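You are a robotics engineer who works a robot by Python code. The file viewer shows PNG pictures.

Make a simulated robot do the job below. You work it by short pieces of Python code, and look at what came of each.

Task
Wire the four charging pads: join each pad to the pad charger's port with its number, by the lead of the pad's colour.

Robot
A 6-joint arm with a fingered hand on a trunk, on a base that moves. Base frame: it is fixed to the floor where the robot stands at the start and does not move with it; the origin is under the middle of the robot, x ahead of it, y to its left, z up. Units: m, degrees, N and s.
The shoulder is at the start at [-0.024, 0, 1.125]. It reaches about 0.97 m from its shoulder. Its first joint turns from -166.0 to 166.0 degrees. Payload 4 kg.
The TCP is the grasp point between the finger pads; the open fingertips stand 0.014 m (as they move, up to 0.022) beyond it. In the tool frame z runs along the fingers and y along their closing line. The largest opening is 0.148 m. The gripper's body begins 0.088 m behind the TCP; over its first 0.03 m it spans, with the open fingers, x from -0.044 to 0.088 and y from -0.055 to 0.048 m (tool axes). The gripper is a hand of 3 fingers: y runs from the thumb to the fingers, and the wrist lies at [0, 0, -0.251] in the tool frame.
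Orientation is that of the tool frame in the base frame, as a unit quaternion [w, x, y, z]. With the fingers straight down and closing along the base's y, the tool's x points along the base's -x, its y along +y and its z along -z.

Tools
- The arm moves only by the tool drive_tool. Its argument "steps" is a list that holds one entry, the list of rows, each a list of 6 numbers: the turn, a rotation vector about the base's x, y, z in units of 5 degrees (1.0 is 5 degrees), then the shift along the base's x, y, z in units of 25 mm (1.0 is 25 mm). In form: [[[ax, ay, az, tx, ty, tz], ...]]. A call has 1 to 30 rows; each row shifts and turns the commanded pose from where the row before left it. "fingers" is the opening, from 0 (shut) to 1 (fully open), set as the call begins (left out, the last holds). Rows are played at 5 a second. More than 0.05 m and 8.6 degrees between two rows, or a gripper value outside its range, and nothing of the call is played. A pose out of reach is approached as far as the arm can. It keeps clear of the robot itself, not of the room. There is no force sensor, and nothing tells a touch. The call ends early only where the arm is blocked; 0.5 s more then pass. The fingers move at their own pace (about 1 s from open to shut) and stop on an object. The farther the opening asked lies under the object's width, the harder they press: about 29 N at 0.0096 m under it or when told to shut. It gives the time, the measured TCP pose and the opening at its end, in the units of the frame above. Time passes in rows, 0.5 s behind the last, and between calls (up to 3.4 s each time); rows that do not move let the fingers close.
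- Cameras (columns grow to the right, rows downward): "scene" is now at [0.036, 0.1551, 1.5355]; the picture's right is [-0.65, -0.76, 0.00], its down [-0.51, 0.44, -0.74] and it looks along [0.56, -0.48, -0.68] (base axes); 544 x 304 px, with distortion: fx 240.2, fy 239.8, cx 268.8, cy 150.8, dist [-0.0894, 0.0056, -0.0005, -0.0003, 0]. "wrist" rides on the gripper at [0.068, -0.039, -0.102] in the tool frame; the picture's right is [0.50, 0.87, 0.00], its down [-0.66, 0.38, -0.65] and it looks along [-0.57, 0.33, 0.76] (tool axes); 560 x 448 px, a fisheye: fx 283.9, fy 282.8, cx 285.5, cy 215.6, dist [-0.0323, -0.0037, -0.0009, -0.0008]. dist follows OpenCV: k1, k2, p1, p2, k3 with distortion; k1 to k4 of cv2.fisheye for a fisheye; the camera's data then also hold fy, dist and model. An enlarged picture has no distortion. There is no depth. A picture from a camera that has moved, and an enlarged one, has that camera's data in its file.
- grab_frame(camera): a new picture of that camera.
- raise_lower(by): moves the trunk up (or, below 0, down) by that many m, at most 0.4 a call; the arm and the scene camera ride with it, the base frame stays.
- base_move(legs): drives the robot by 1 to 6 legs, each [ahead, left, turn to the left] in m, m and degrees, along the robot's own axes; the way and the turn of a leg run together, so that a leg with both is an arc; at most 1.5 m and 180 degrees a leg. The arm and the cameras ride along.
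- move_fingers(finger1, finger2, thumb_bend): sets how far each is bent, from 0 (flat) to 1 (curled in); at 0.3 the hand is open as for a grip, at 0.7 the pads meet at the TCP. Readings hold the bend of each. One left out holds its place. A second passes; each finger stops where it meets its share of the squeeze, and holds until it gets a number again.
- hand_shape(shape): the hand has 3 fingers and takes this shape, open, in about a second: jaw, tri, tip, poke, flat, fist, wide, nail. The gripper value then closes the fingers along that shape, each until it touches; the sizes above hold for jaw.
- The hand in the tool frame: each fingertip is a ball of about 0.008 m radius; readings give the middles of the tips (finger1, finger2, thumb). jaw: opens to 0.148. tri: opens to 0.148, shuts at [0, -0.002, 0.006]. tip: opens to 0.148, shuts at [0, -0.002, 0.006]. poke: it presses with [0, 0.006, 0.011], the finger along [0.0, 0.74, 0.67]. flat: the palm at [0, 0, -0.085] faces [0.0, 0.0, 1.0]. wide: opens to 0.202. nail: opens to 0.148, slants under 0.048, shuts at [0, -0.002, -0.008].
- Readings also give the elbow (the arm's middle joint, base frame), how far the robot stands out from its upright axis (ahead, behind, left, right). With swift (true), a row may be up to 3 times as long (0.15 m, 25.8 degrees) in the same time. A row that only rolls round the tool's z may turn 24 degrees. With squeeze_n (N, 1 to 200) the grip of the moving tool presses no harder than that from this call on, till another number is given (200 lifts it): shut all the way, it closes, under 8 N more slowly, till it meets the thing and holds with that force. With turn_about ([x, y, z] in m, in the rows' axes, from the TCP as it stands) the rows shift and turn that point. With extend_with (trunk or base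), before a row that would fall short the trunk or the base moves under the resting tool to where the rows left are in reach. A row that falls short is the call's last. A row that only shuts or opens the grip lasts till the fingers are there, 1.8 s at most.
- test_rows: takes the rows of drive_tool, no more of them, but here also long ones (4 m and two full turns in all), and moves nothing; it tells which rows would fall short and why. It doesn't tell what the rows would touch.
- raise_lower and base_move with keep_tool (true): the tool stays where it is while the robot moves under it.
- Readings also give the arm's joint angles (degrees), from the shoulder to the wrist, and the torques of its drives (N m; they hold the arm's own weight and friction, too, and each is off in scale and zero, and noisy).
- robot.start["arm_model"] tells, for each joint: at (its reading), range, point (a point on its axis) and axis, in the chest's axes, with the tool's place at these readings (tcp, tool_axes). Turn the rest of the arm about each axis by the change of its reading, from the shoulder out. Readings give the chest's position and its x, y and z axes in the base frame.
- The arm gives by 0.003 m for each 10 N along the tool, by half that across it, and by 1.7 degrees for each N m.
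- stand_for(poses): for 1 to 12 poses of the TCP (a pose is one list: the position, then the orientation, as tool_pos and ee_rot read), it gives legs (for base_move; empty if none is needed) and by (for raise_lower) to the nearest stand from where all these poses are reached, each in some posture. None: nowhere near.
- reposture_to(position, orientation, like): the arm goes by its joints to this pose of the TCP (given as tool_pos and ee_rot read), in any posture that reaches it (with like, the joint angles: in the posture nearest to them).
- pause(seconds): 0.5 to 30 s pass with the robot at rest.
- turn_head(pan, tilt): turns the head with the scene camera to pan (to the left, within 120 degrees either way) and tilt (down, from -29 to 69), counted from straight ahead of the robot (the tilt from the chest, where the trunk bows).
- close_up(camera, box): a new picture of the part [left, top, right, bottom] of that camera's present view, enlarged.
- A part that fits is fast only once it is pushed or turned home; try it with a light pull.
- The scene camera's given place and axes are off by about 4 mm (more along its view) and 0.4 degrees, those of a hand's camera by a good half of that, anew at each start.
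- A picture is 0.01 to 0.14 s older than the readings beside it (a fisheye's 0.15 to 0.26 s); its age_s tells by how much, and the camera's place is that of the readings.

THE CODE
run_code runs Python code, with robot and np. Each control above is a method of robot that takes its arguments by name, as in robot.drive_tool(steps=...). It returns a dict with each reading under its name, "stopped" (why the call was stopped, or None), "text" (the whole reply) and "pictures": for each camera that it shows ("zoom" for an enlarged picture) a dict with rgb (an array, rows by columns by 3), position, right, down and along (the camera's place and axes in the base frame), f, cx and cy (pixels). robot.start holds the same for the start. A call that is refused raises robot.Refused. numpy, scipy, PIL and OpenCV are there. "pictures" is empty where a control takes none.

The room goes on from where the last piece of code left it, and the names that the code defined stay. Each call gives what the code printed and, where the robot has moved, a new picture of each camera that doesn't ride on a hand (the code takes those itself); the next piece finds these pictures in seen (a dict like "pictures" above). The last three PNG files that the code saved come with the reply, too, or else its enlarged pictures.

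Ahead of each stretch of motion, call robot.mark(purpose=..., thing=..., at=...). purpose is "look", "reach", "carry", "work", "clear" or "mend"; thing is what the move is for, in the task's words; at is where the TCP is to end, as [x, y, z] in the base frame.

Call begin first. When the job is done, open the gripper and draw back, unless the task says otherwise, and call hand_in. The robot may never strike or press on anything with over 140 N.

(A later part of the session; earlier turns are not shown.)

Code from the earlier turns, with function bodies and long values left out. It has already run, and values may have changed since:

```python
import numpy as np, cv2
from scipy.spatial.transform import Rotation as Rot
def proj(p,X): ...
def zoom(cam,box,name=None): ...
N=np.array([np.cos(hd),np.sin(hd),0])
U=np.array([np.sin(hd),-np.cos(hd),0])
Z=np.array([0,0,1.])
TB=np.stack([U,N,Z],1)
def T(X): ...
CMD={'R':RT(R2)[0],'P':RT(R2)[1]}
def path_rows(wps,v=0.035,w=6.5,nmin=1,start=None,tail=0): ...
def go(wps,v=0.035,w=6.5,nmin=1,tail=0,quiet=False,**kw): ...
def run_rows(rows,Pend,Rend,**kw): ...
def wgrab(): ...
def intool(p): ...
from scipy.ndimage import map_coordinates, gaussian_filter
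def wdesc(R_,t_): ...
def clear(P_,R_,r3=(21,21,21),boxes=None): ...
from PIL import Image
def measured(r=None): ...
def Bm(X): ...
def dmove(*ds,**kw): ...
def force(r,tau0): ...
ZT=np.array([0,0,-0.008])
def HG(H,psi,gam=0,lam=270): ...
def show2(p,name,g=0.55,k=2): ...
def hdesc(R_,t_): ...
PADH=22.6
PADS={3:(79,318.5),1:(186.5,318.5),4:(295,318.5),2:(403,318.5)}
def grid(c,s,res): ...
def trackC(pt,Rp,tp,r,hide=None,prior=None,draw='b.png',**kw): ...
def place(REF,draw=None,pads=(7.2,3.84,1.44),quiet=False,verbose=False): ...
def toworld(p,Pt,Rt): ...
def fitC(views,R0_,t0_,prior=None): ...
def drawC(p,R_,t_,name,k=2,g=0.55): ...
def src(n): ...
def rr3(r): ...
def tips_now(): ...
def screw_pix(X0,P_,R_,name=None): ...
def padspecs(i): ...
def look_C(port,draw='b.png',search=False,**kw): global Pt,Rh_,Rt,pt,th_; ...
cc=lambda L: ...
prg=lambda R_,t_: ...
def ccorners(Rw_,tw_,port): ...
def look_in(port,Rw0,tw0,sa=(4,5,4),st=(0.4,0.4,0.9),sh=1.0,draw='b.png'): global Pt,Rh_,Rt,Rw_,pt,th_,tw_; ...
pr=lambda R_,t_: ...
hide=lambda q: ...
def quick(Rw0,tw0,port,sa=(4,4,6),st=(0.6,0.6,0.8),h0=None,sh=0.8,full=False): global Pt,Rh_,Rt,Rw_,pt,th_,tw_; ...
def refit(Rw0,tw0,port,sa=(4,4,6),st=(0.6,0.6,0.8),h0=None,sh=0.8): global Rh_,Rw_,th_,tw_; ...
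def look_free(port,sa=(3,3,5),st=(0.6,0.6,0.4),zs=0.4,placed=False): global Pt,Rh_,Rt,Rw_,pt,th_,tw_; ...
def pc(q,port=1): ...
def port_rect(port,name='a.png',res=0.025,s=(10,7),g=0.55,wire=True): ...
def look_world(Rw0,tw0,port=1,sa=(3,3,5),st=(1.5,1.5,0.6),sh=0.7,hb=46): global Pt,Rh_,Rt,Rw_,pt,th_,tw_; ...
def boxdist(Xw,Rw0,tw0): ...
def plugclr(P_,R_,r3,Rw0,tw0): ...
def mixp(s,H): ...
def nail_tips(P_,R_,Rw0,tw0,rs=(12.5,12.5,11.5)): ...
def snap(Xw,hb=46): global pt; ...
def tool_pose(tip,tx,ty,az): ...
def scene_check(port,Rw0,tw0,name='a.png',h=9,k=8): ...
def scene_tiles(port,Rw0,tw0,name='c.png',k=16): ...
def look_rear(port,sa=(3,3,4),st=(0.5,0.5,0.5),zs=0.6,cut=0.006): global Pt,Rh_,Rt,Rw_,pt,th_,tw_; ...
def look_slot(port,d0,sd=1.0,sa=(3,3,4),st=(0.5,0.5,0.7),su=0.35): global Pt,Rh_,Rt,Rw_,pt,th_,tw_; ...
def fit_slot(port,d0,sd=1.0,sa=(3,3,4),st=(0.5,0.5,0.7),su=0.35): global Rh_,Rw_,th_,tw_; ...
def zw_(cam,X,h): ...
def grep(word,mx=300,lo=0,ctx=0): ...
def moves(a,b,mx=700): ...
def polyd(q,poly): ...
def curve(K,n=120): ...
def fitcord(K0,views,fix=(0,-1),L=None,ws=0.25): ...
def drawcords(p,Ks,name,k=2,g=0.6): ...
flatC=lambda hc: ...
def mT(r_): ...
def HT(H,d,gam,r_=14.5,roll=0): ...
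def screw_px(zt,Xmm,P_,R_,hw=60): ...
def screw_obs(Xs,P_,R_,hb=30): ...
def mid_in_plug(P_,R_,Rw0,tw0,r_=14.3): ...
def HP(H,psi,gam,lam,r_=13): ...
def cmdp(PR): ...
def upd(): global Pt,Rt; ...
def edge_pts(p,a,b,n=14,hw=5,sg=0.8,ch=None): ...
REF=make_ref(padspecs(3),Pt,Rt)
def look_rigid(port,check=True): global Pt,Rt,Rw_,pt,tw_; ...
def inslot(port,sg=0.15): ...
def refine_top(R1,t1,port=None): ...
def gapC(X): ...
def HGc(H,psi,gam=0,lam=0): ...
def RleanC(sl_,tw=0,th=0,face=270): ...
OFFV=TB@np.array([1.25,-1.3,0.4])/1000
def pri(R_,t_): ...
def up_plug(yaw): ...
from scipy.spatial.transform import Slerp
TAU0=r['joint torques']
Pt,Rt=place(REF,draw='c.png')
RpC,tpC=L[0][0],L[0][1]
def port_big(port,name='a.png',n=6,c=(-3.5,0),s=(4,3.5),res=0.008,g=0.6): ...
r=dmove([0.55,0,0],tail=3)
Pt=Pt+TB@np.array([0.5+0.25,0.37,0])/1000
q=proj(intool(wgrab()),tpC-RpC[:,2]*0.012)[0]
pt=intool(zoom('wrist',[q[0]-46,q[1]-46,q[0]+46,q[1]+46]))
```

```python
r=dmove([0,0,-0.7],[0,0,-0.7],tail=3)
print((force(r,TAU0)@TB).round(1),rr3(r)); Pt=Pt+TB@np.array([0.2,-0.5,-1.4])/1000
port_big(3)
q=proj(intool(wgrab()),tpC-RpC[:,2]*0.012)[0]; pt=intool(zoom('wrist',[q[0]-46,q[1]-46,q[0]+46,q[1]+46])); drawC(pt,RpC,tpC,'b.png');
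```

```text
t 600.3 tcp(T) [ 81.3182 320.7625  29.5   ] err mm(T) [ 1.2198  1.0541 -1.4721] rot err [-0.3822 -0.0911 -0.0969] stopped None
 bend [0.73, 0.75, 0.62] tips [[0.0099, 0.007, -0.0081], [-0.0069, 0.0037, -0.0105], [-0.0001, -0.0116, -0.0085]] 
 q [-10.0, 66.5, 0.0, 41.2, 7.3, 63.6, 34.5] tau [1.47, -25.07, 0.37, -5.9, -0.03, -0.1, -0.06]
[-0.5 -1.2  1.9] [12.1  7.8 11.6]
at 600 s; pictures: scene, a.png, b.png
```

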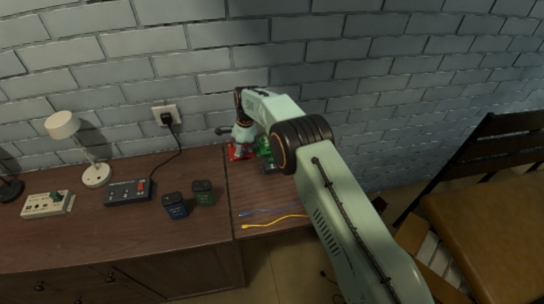

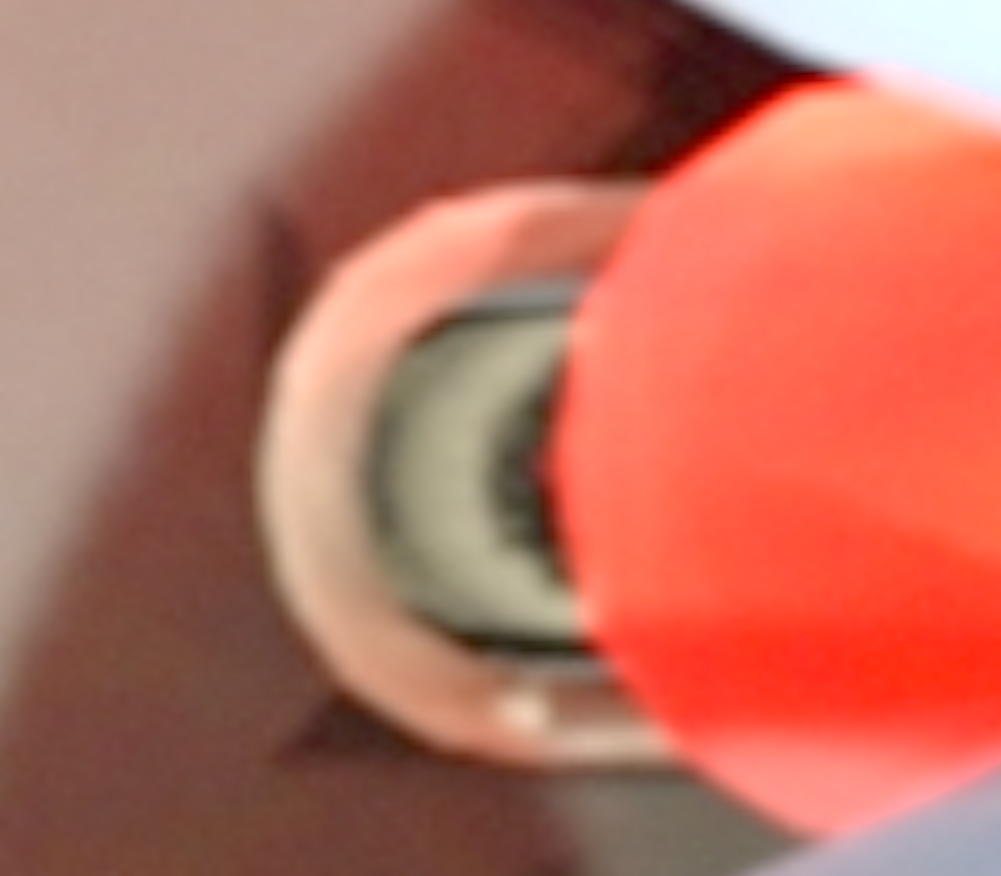

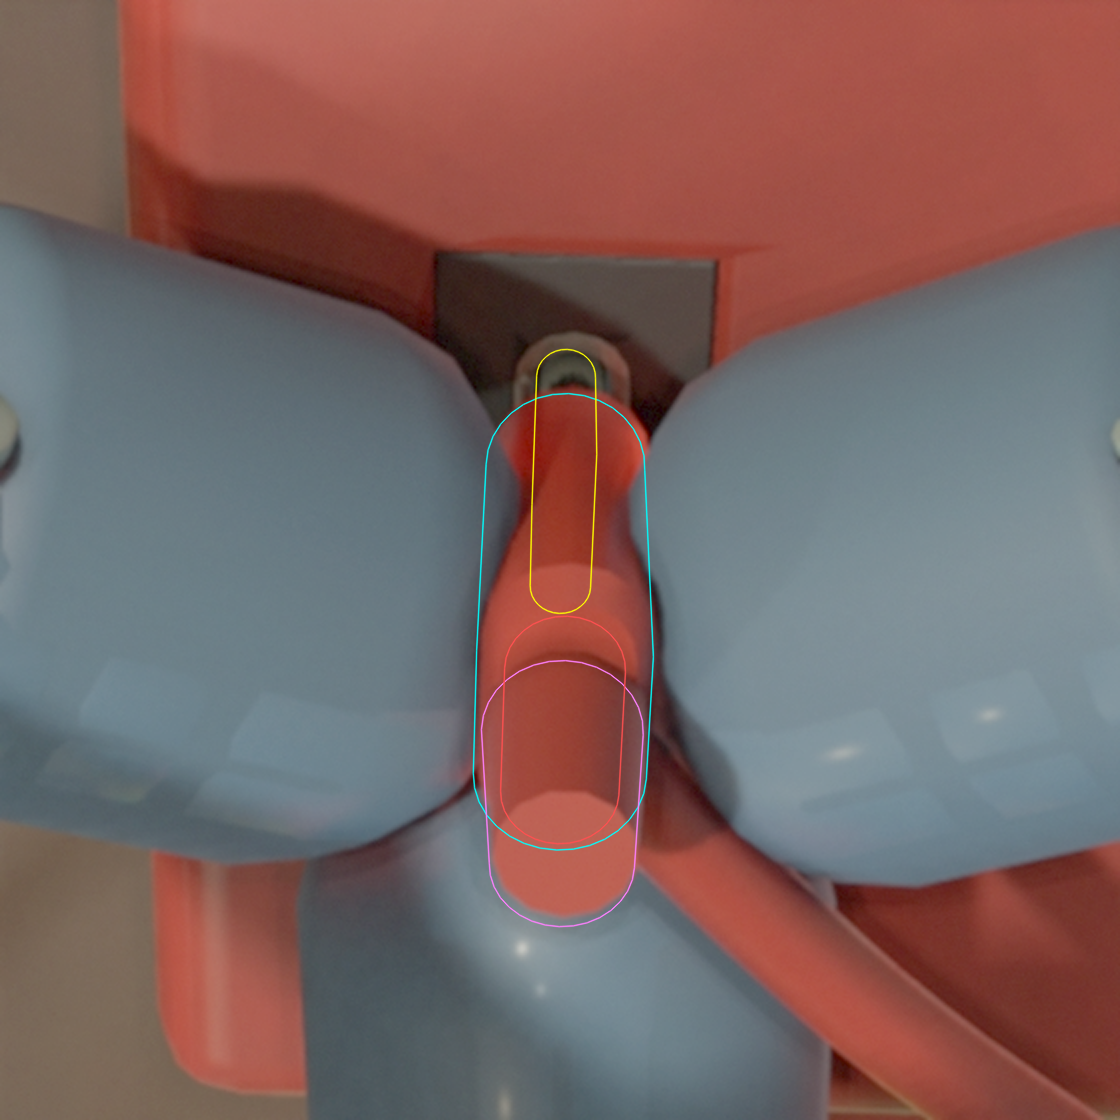

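```python
cam=T(toworld(pt,Pt,Rt)['position'])*1000; print(cam.round(1),np.degrees(np.arctan2(76-cam[0],cam[2]-PADH)))
P2,R2=place(REF,draw='c.png',verbose=True)
R1,t1=refine_top(RpC,tpC)
L=trackC(pt,R1,t1,r,None,None,'b.png',sa=(3,3,3),st=(1,1,1),n=3000,keep=6)
print(wdesc(R2@L[0][0],P2+R2@L[0][1])); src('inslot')
```

```text
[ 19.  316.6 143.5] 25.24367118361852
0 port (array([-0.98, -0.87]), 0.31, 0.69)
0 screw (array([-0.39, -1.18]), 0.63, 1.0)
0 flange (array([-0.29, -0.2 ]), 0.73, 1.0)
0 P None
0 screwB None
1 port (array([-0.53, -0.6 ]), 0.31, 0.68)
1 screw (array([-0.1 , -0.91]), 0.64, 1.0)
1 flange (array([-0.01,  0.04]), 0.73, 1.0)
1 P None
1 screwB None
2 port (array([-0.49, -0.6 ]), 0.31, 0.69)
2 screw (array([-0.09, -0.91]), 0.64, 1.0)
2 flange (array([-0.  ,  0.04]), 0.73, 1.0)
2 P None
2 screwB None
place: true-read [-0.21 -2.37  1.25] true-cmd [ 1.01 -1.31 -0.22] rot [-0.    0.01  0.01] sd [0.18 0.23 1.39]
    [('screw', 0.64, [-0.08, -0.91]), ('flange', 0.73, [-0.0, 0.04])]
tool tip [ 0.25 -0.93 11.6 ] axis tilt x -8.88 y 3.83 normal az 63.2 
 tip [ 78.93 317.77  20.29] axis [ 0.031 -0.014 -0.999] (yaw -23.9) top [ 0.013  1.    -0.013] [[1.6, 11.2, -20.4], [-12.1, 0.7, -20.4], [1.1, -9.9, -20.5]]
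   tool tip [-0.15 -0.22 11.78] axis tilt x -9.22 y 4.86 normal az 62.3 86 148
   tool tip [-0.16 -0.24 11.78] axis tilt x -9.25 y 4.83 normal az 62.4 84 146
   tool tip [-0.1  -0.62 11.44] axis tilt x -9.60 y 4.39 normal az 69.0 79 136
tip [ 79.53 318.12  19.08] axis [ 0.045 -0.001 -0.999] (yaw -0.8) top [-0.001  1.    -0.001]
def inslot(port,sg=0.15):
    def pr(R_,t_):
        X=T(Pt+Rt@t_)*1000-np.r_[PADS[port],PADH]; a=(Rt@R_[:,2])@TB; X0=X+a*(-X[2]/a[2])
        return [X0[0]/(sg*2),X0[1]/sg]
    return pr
at 600 s; pictures: c.png, b.png
```

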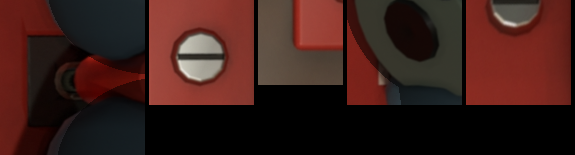

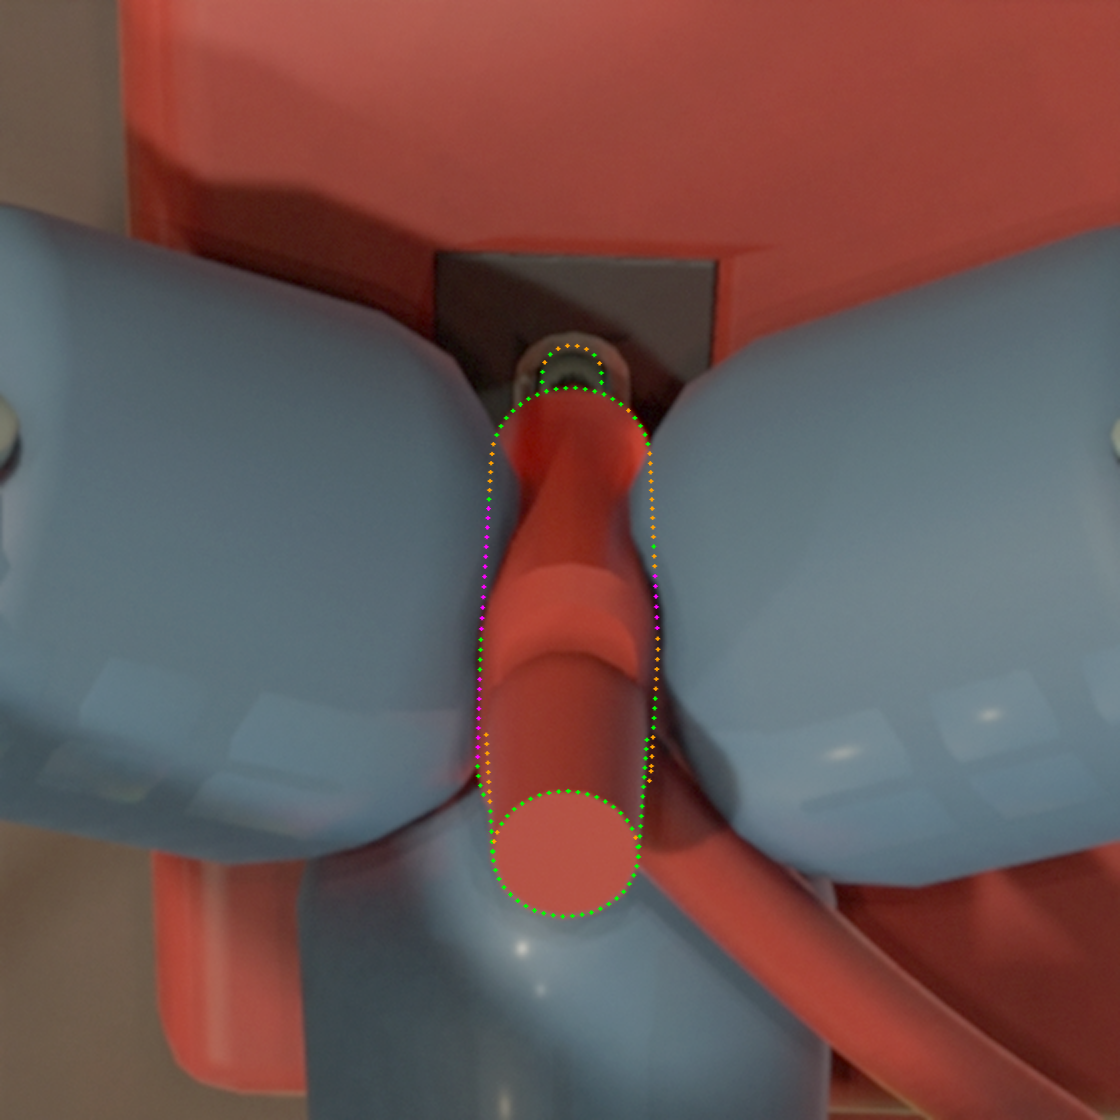

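```python
RpC,tpC=L[0][0],L[0][1]
r=dmove([0,0,-0.4],[0,0,-0.9],[0,0,-0.9],tail=3,fingers=0.0,squeeze_n=17)
print((force(r,TAU0)@TB).round(1),rr3(r)); Pt=Pt+TB@np.array([0.0,0,-1.8])/1000
port_big(3)
q=proj(intool(wgrab()),tpC-RpC[:,2]*0.012)[0]; pt=intool(zoom('wrist',[q[0]-46,q[1]-46,q[0]+46,q[1]+46])); drawC(pt,RpC,tpC,'b.png');
```

```text
t 601.6 tcp(T) [ 80.7073 320.3665  30.8   ] err mm(T) [0.6089 0.6582 2.0279] rot err [-0.2909 -0.0112 -0.059 ] stopped None
 bend [0.73, 0.76, 0.62] tips [[0.0077, 0.0066, -0.0077], [-0.0044, 0.0035, -0.0107], [0.0001, -0.0102, -0.0084]] 
 q [-10.0, 66.6, 0.0, 41.3, 7.3, 63.4, 34.4] tau [0.76, -24.49, 0.08, -5.69, 0.07, -0.28, -0.11]
[-0.1 -0.   3.2] [10.1  5.6 10.2]
at 602 s; pictures: scene, a.png, b.png
```

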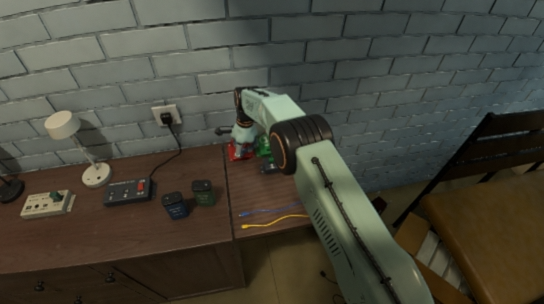

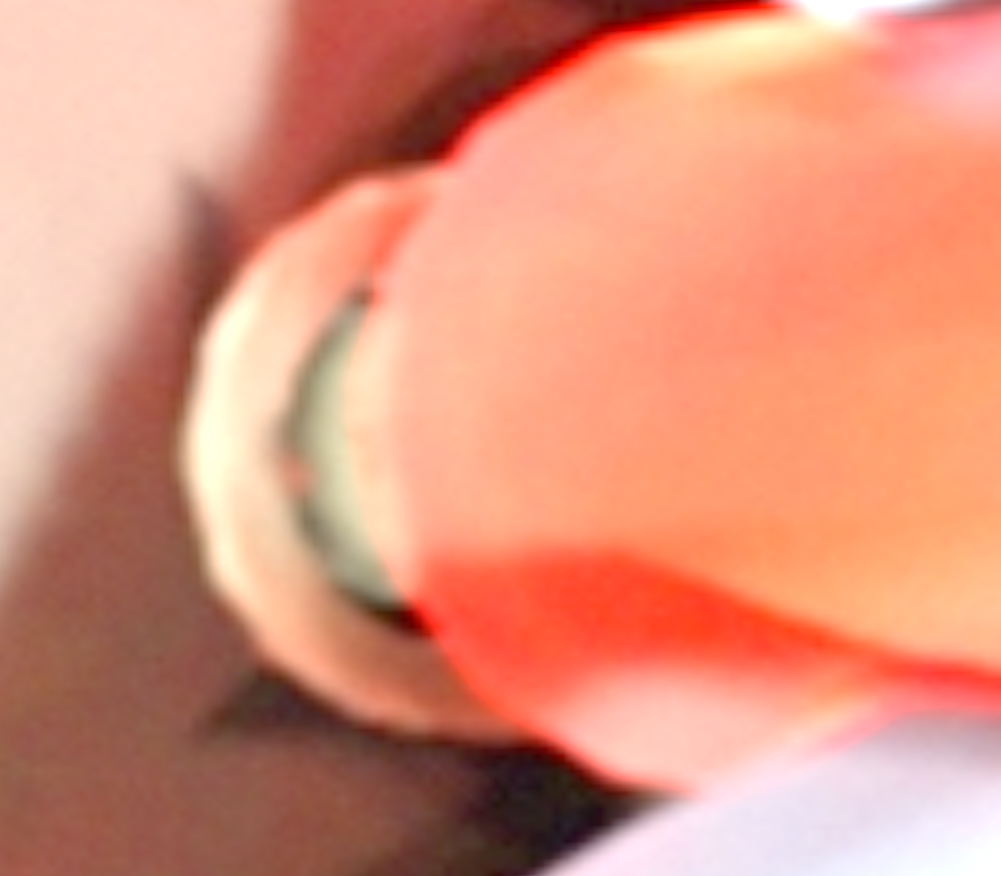

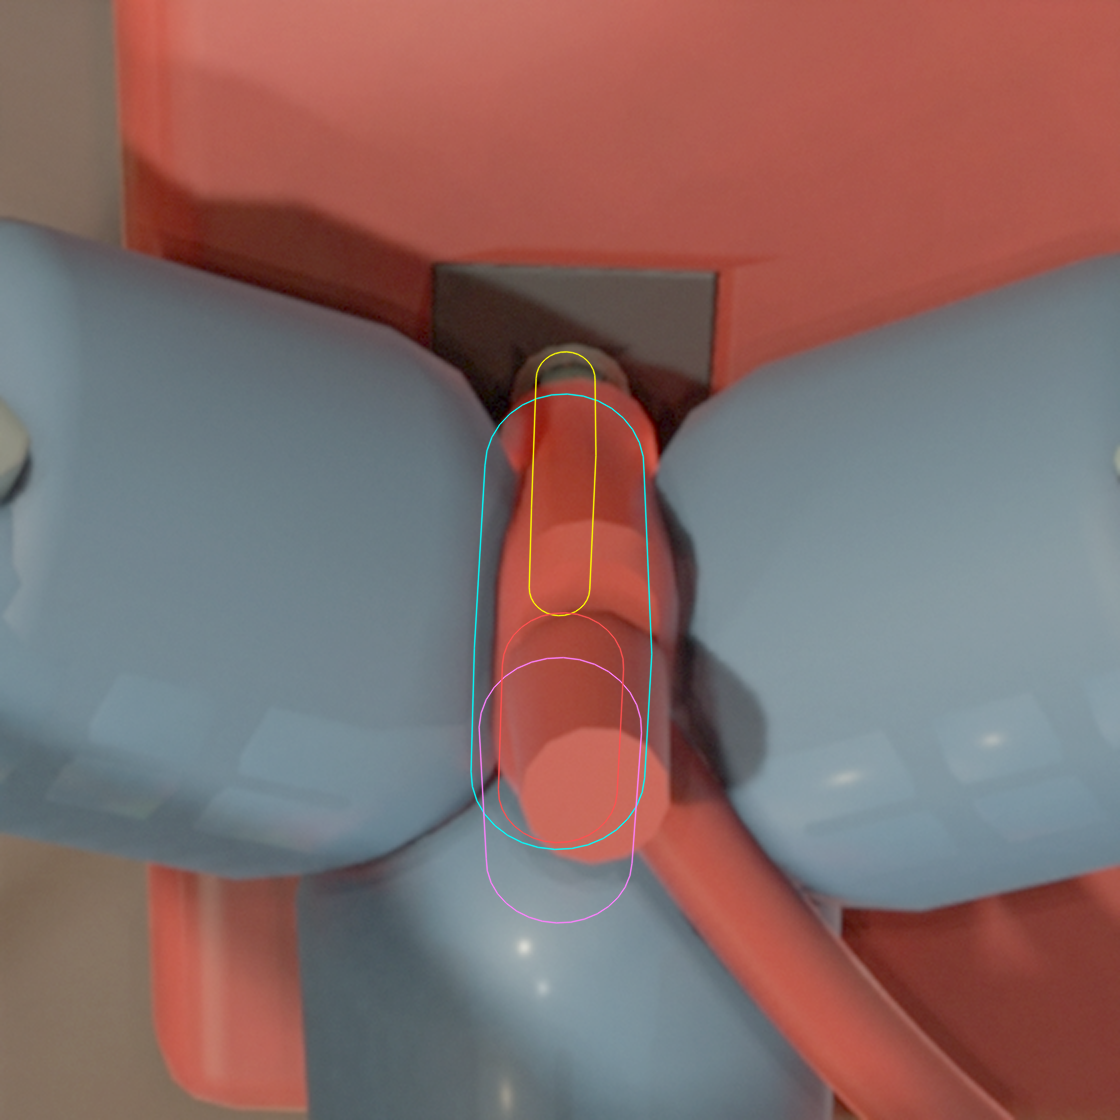

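```python
obw={'body':[(505,440),(530,400),(575,378),(625,392),(655,435),(668,520),(679,600),(500,570),(495,680)],'rel':[(505,720),(518,775),(669,700),(669,770)],'end':[(522,790),(545,742),(595,727),(645,742),(669,790),(650,842),(595,861),(545,842)]}
R1,t1,s=fitC([(pt,obw,2.0)],RpC,tpC); print(hdesc(R1,t1),s.sd.round(2),round(s.cost,1))
R1,t1=refine_top(R1,t1)
Rm=measured()[1]; print(wdesc(Rm@R1,Pt+Rt@t1))
```

```text
tool tip [ 0.27  0.11 10.98] axis tilt x -13.96 y 6.24 normal az 62.1 [0.7  0.38 1.34 0.42 0.58 1.89] 2.1
tool tip [ 0.13 -0.17 10.81] axis tilt x -14.31 y 5.80 normal az 62.6 
 tip [ 79.49 318.39  19.2 ] axis [ 0.132 -0.027 -0.991] (yaw -11.4) top [ 0.     1.    -0.027] [[-1.5, 9.0, -19.0], [-11.2, 0.6, -19.2], [-0.6, -9.4, -19.5]]
tip [ 79.49 318.39  19.2 ] axis [ 0.129 -0.025 -0.991] (yaw -10.8) top [ 0.005  1.    -0.024]
at 602 s; pictures: b.png
```

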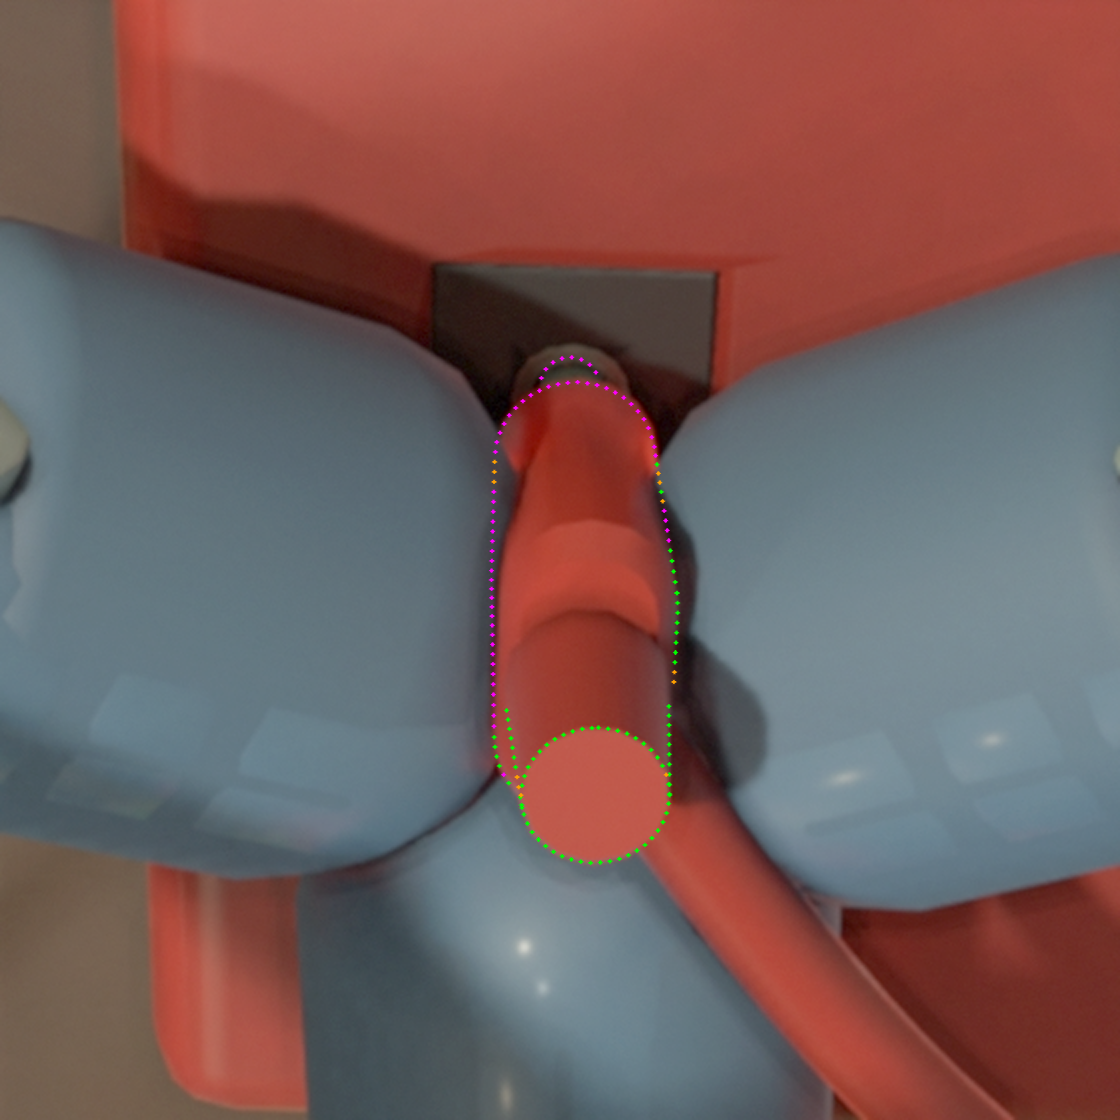

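```python
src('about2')
RpC,tpC=R1,t1
dR=Rot.from_rotvec(N*np.radians(6.5)+U*np.radians(1.2)).as_matrix()
tipc=CMD['P']+CMD['R']@tpC
Rn=dR@CMD['R']; Pn=tipc+TB@np.array([0.2,0,-1.3])/1000-Rn@tpC
print(((dR@Rt@RpC)[:,2]@TB).round(3),clear(Pt+(Pn-CMD['P']),dR@Rt,(11,7,11)))
P_old=CMD['P'].copy()
r=go([(Pn,Rn)],v=0.002,w=2.5,tail=3)
print((force(r,TAU0)@TB).round(1),rr3(r)); Pt=Pt+(Pn-P_old)+Z*0.0005; Rt=dR@Rt
port_big(3)
q=proj(intool(wgrab()),tpC-RpC[:,2]*0.012)[0]; pt=intool(zoom('wrist',[q[0]-46,q[1]-46,q[0]+46,q[1]+46])); drawC(pt,RpC,tpC,'b.png');
```

```text
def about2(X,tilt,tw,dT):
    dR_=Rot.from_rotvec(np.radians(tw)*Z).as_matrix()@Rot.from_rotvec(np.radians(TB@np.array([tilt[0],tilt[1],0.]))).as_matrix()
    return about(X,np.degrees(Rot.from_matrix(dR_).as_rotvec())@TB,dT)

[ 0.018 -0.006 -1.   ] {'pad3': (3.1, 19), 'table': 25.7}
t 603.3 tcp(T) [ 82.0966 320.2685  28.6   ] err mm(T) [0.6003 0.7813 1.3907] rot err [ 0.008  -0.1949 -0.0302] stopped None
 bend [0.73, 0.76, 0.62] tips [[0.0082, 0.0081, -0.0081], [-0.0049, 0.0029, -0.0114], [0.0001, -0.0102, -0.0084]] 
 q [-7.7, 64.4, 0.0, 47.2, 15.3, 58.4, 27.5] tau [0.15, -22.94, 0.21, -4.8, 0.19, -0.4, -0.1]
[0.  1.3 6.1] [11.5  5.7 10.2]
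at 603 s; pictures: scene, a.png, b.png
```

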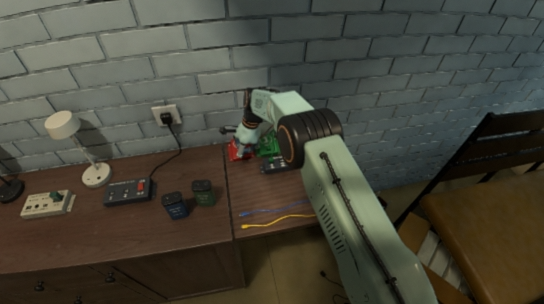

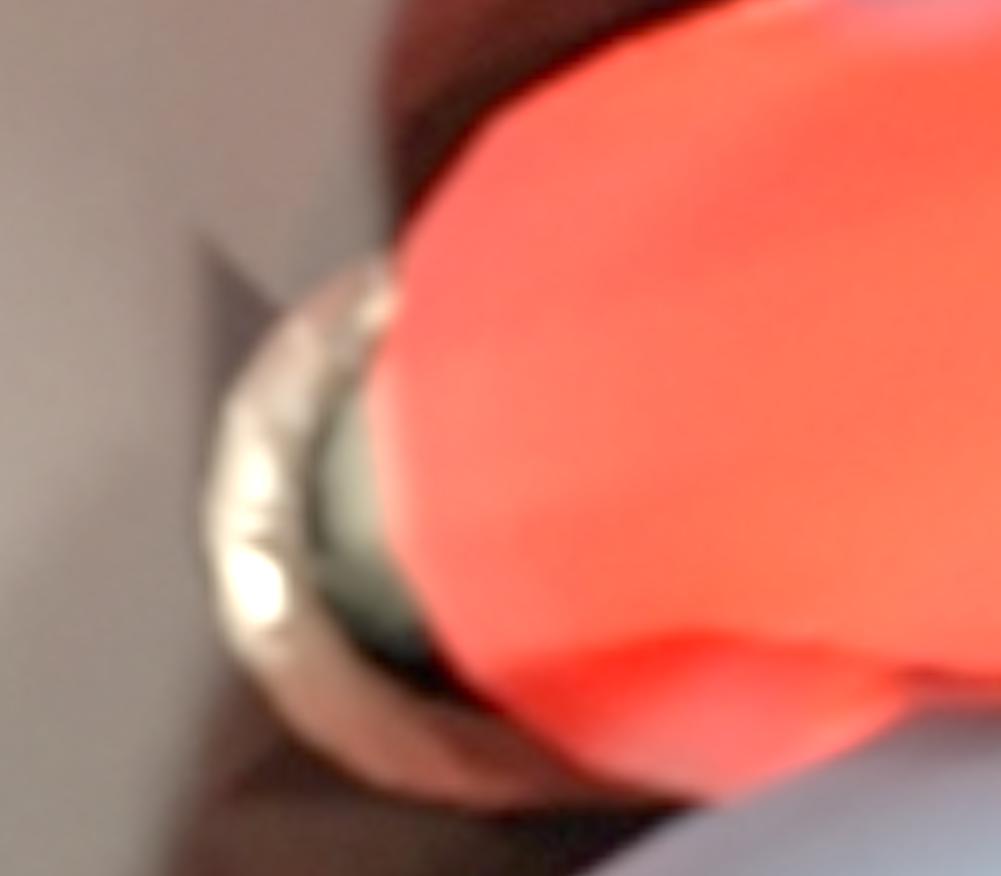

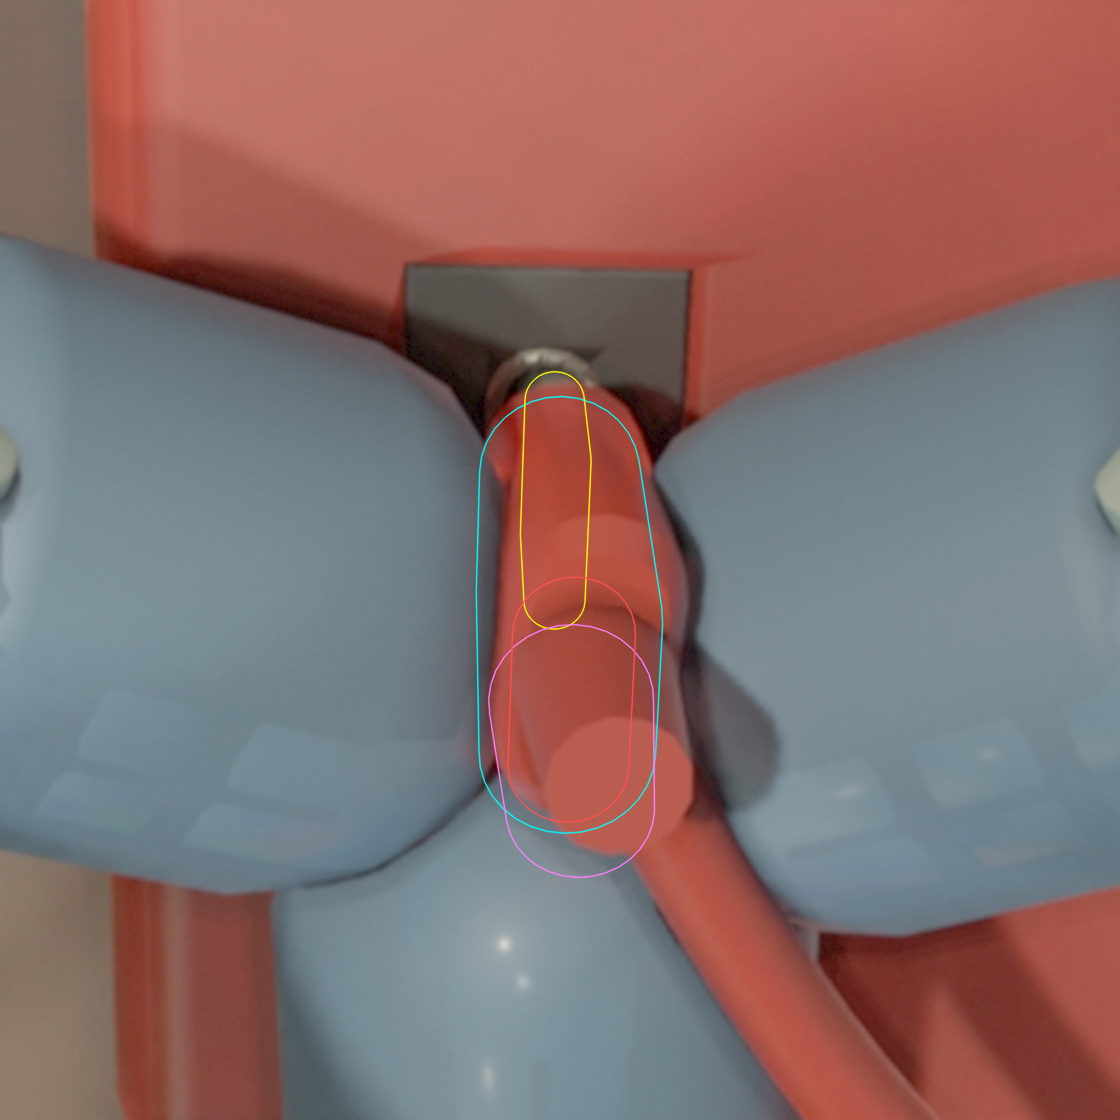

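```python
obw={'body':[(490,430),(515,398),(555,384),(605,394),(635,425),(660,490),(685,570),(497,660),(500,740)],'rel':[(510,690),(540,780),(682,690),(692,760)],'end':[(546,790),(570,733),(620,716),(670,733),(693,780),(672,835),(620,853),(568,835)]}
R1,t1,s=fitC([(pt,obw,2.0)],RpC,tpC); print(hdesc(R1,t1),s.sd.round(2),round(s.cost,1))
Rt=measured()[1]; R1,t1=refine_top(R1,t1); RpC,tpC=R1,t1
ts0=Bm([79.15,318.5,PADH-1.8])[0]; PtA=ts0-Rt@tpC; Rs0=Rt@RpC
print('true-cmd',((PtA-CMD['P'])@TB*1000).round(2),'H true',(T(PtA+Rt@ZT)*1000).round(1))
H1=T(CMD['P']+CMD['R']@ZT)*1000
g=HG([79.2,319.9,41.0],150,1,270); g=(g[0]-OFFV,g[1]); Hg=T(g[0]+g[1]@ZT)*1000; sl=Slerp([0,1],Rot.from_matrix([CMD['R'],g[1]])); print(H1.round(1),Hg.round(1))
H2=H1+[0,-0.5,3.0]; st=(CMD['P']+TB@(H2-H1)/1000,CMD['R'])
wps=[mixp(0.25,H2+(Hg-H2)*[0.6,0.3,0.7]),g]
rows=path_rows(wps,v=0.004,w=7,start=st,tail=3); P_,R_=st
Ru=RleanC(1,0,-2,face=90)
for row in [[0]*6]+rows[:-3]:
    R_=Rot.from_rotvec(np.radians(np.array(row[:3])*5)).as_matrix()@R_; P_=P_+np.array(row[3:])*0.025
    X=np.array(nail_tips(P_+OFFV,R_,Ru,ts0,(16.5,)*3)); print(X.tolist(),gapC(X),clear(P_+OFFV,R_,(16.5,)*3))
```

```text
tool tip [ 0.91 -0.74  9.93] axis tilt x -16.41 y 4.29 normal az 62.9 [0.68 0.35 1.3  0.49 0.52 2.27] 2.3
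tool tip [ 0.38 -0.93 10.62] axis tilt x -16.47 y 3.49 normal az 67.6 
 tip [ 79.19 317.92  18.71] axis [ 0.034 -0.051 -0.998] (yaw -56.3) top [ 0.081  0.996 -0.048] [[-1.9, 10.3, -19.6], [-12.4, 0.3, -19.3], [-2.1, -9.7, -18.7]]
true-cmd [ 1.03 -0.64  3.71] H true [ 84.5 318.6  38.7]
[ 83.5 319.3  35. ] [ 77.9 321.2  40.6]
[[2.5, 12.2, -20.6], [-21.8, -0.8, -13.0], [1.6, -16.3, -18.6]] [1.1 8.3 5.2] {'pad3': (3.0, 19), 'table': 25.6}
[[4.3, 12.0, -21.2], [-20.7, 0.1, -14.1], [2.1, -16.4, -19.0]] [1.1 7.2 5.3] {'pad3': (4.1, 19), 'table': 26.7}
[[7.5, 11.6, -21.9], [-18.8, 2.1, -16.0], [2.6, -16.4, -19.5]] [1.6 5.4 5.3] {'pad3': (5.9, 19), 'table': 28.5}
[[9.9, 11.0, -21.9], [-17.6, 4.3, -17.6], [2.0, -16.4, -19.6]] [2.2 4.7 5.3] {'pad3': (7.3, 19), 'table': 29.9}
[[11.8, 10.2, -21.5], [-16.4, 6.4, -18.9], [1.0, -16.2, -19.4]] [2.8 4.3 5.1] {'pad3': (8.5, 19), 'table': 31.1}
[[13.3, 9.3, -21.1], [-15.3, 8.2, -19.9], [0.0, -15.9, -19.4]] [3.2 4.2 4.8] {'pad3': (9.5, 19), 'table': 32.1}
[[13.9, 8.9, -20.9], [-14.7, 8.9, -20.4], [-0.4, -15.8, -19.4]] [3.5 4.1 4.7] {'pad3': (9.5, 38), 'table': 32.1}
at 603 s; pictures: b.png
```

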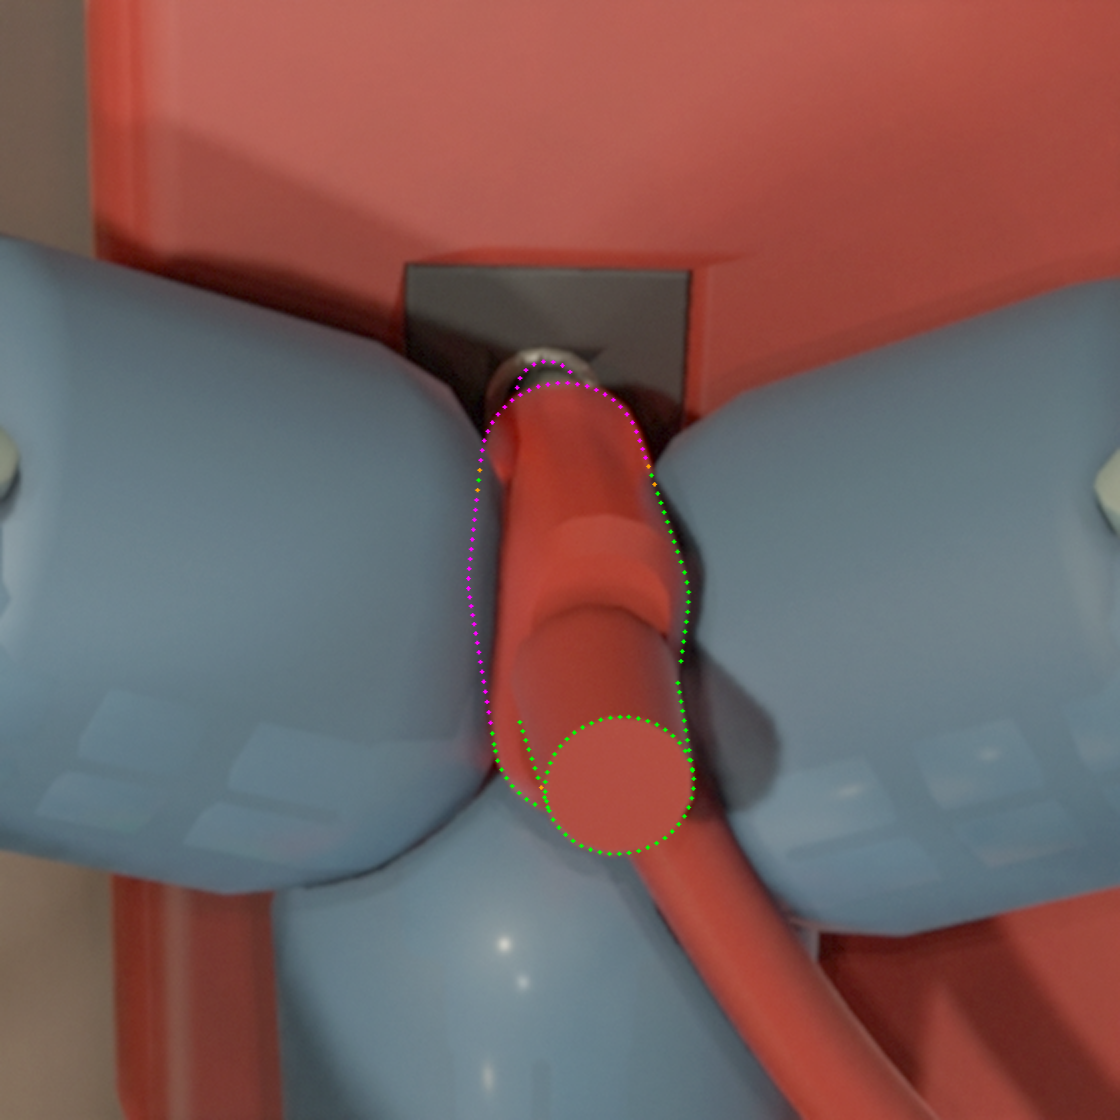

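```python
robot.mark(purpose='reach',thing="red lead's small plug: firmer grip to push it home",at=[float(x) for x in g[0]])
r=dmove([0,-0.1,1.4],[0,-0.1,1.3],tail=1)
H2=T(CMD['P']+CMD['R']@ZT)*1000
wps=[mixp(0.25,H2+(Hg-H2)*[0.6,0.6,0.7]),g]
rows=[[0.]*6]+path_rows(wps,v=0.004,w=7,tail=3)
r=run_rows(rows,*g,fingers=0.115,squeeze_n=200); TAU0=r['joint torques']
Pt,Rt=place(REF)
q=proj(intool(wgrab()),np.array([0,0,-0.002]))[0]; pt=intool(zoom('wrist',[q[0]-46,q[1]-46,q[0]+46,q[1]+46])); show2(pt,'b.png',0.6,2); port_rect(3); show2(wgrab(),'c.png',0.7,2)
```

```text
t 604.2 tcp(T) [ 82.4712 320.0693  29.1   ] err mm(T) [ 0.9749  0.7821 -0.8093] rot err [-0.0072 -0.355  -0.0305] stopped None
 bend [0.73, 0.76, 0.63] tips [[0.0078, 0.008, -0.0066], [-0.0049, 0.0034, -0.0102], [0.0001, -0.0102, -0.0084]] 
 q [-7.7, 64.2, 0.0, 47.3, 15.2, 58.4, 27.6] tau [0.61, -26.73, 0.85, -6.06, 0.26, -0.35, -0.12]
t 607.0 tcp(T) [ 80.0135 322.9778  32.1   ] err mm(T) [ 2.0635  1.6382 -0.5012] rot err [-0.0382  0.1459 -0.2446] stopped None
 bend [0.71, 0.71, 0.59] tips [[0.0155, 0.0074, -0.0083], [-0.015, 0.008, -0.0082], [-0.0001, -0.0169, -0.0081]] 
 q [-12.9, 67.8, 0.0, 38.1, -2.0, 65.6, 13.7] tau [0.86, -27.38, 0.33, -6.64, 0.03, -0.3, -0.06]
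place: true-read [-1.15 -2.22  0.22] true-cmd [ 0.92 -0.58 -0.28] rot [-0.02 -0.02  0.13] sd [0.15 0.11 0.28]
    [('port', 0.68, [0.01, -0.0]), ('screw', 0.9, [0.07, -0.13]), ('flange', 0.87, [-0.04, 0.21])]
at 607 s; pictures: scene, b.png, a.png, c.png
```

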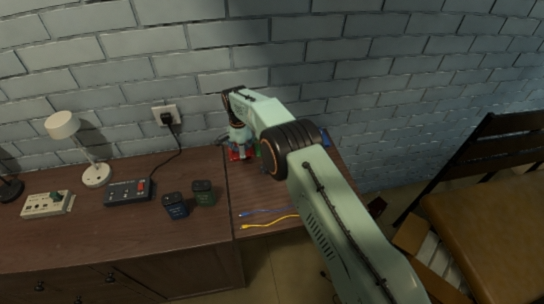

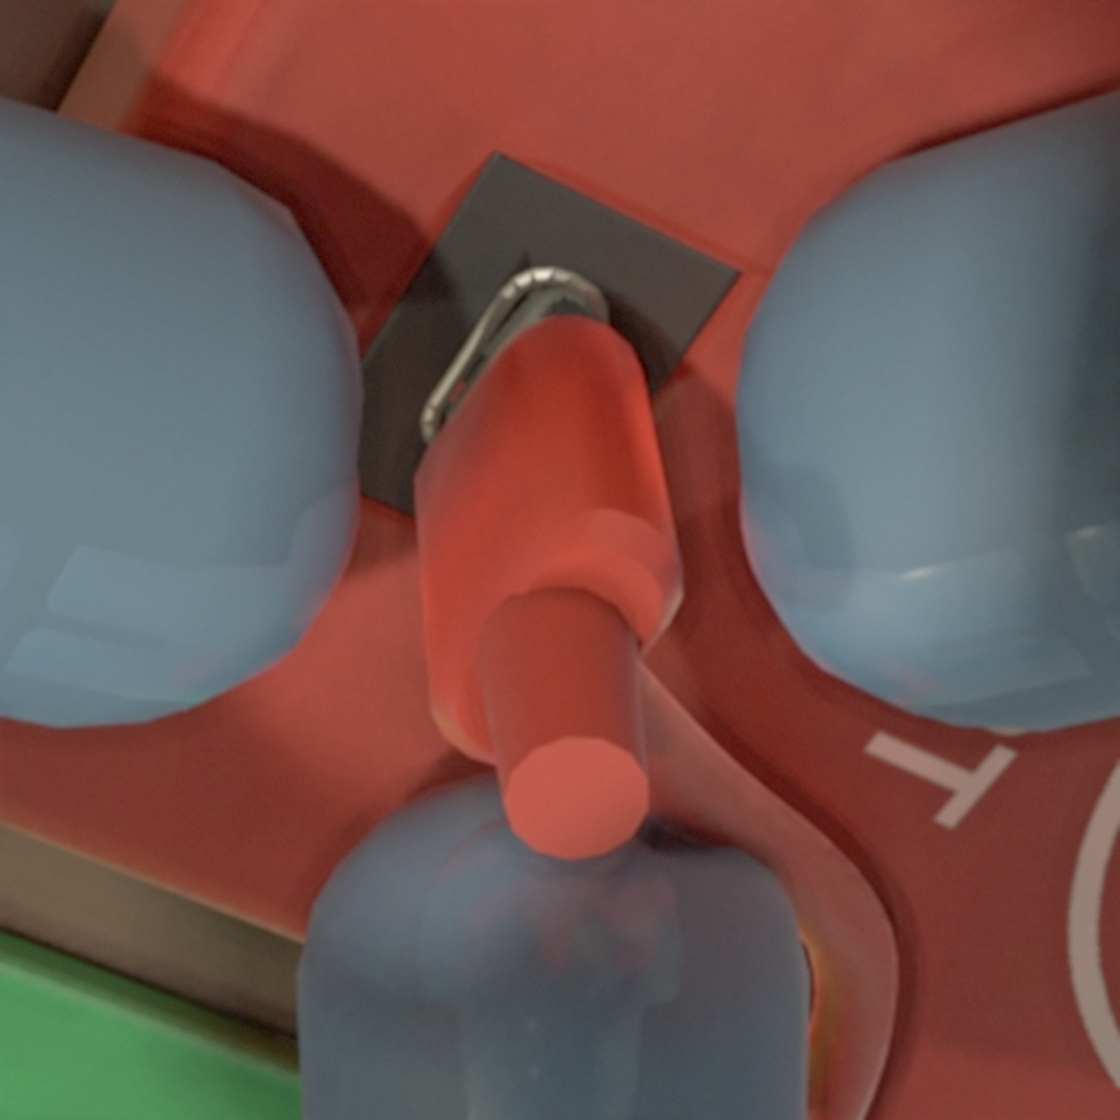

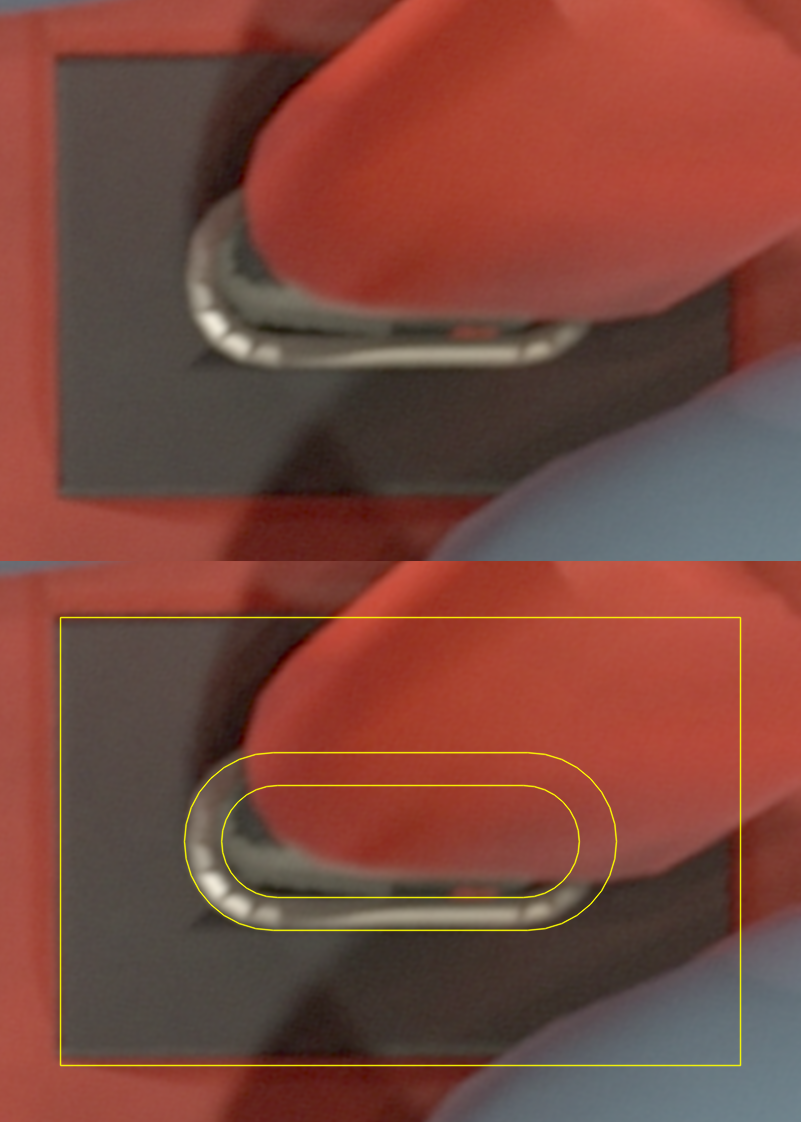

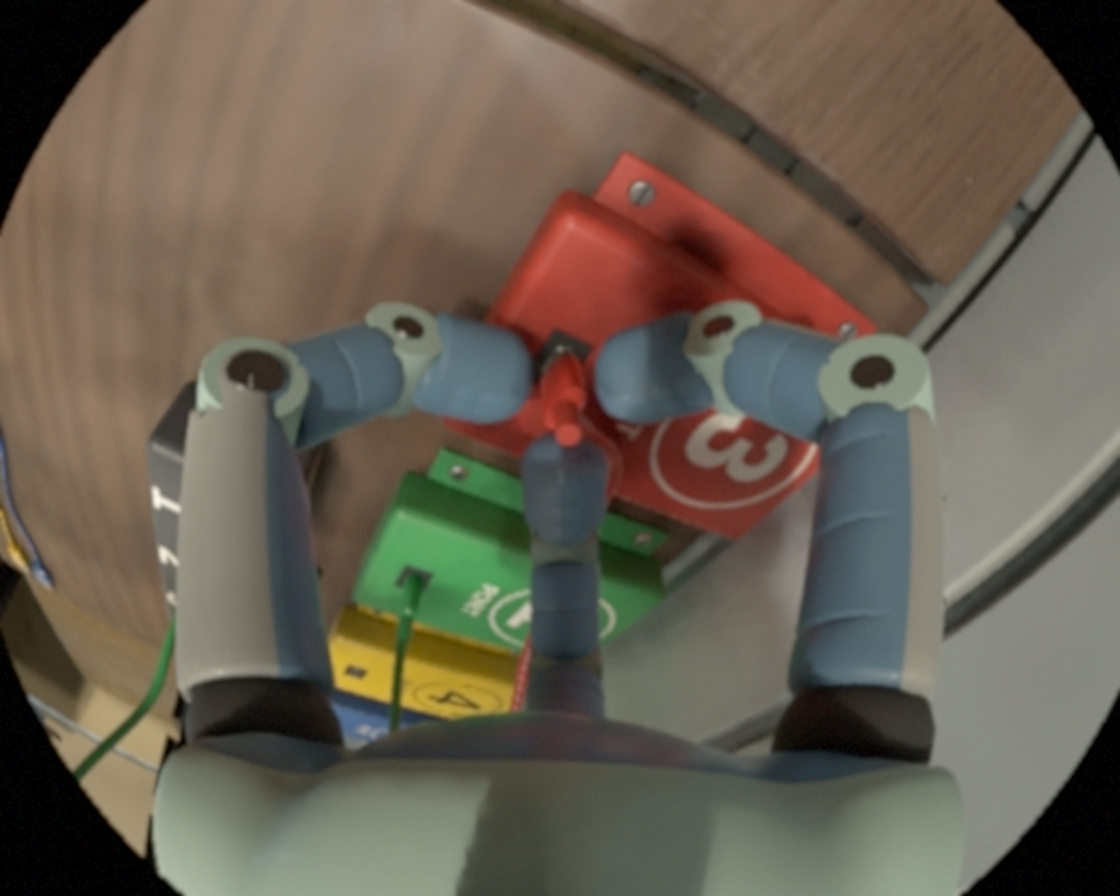

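```python
obw={'body':[(416,480),(422,600),(433,710),(455,748),(488,763),(470,390),(510,340),(560,315),(610,325),(640,360),(660,460),(683,585),(665,628)],'rel':[(481,660),(500,780),(640,680),(648,780)],'end':[(503,795),(530,748),(578,736),(628,750),(650,795),(625,843),(575,858),(525,843)]}
R0=Rt.T@RleanC(2,0,-2,face=90); t0=Rt.T@(Bm([79.15,318.5,20.3])[0]-Pt)
R1,t1,s=fitC([(pt,obw,2.0)],R0,t0,prior=inslot(3)); print('slot ',wdesc(Rt@R1,Pt+Rt@t1),s.sd.round(2),round(s.cost,1))
Rh_,th_=refine_top(R1,t1,3)
tn=tips_now(); X=(tn-th_)@Rh_*1000; print(X.round(1).tolist(),gapC(X),((ZT-th_)@Rh_*1000).round(1))
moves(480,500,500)
```

```text
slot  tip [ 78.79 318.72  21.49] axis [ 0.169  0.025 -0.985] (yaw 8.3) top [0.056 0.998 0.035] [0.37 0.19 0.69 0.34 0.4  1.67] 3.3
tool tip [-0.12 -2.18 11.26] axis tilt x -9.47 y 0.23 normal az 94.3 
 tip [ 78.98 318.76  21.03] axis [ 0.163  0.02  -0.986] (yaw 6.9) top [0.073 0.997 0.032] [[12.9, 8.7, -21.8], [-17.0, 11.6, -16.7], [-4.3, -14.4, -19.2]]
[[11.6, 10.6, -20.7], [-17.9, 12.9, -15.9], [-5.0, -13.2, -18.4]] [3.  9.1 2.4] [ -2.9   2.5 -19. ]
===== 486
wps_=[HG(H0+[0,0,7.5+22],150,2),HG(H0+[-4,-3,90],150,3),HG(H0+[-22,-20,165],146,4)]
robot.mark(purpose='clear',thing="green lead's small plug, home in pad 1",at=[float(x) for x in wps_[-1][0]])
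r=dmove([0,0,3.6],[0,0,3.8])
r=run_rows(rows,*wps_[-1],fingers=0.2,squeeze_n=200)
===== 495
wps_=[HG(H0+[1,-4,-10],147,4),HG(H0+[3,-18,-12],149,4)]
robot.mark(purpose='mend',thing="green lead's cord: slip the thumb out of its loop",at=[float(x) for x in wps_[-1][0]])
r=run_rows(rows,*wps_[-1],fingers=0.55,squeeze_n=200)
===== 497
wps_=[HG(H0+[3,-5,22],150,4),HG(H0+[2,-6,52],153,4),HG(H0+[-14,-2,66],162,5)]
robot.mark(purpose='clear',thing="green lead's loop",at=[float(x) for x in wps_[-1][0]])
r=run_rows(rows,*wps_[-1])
at 607 s; pictures: scene, b.png
```

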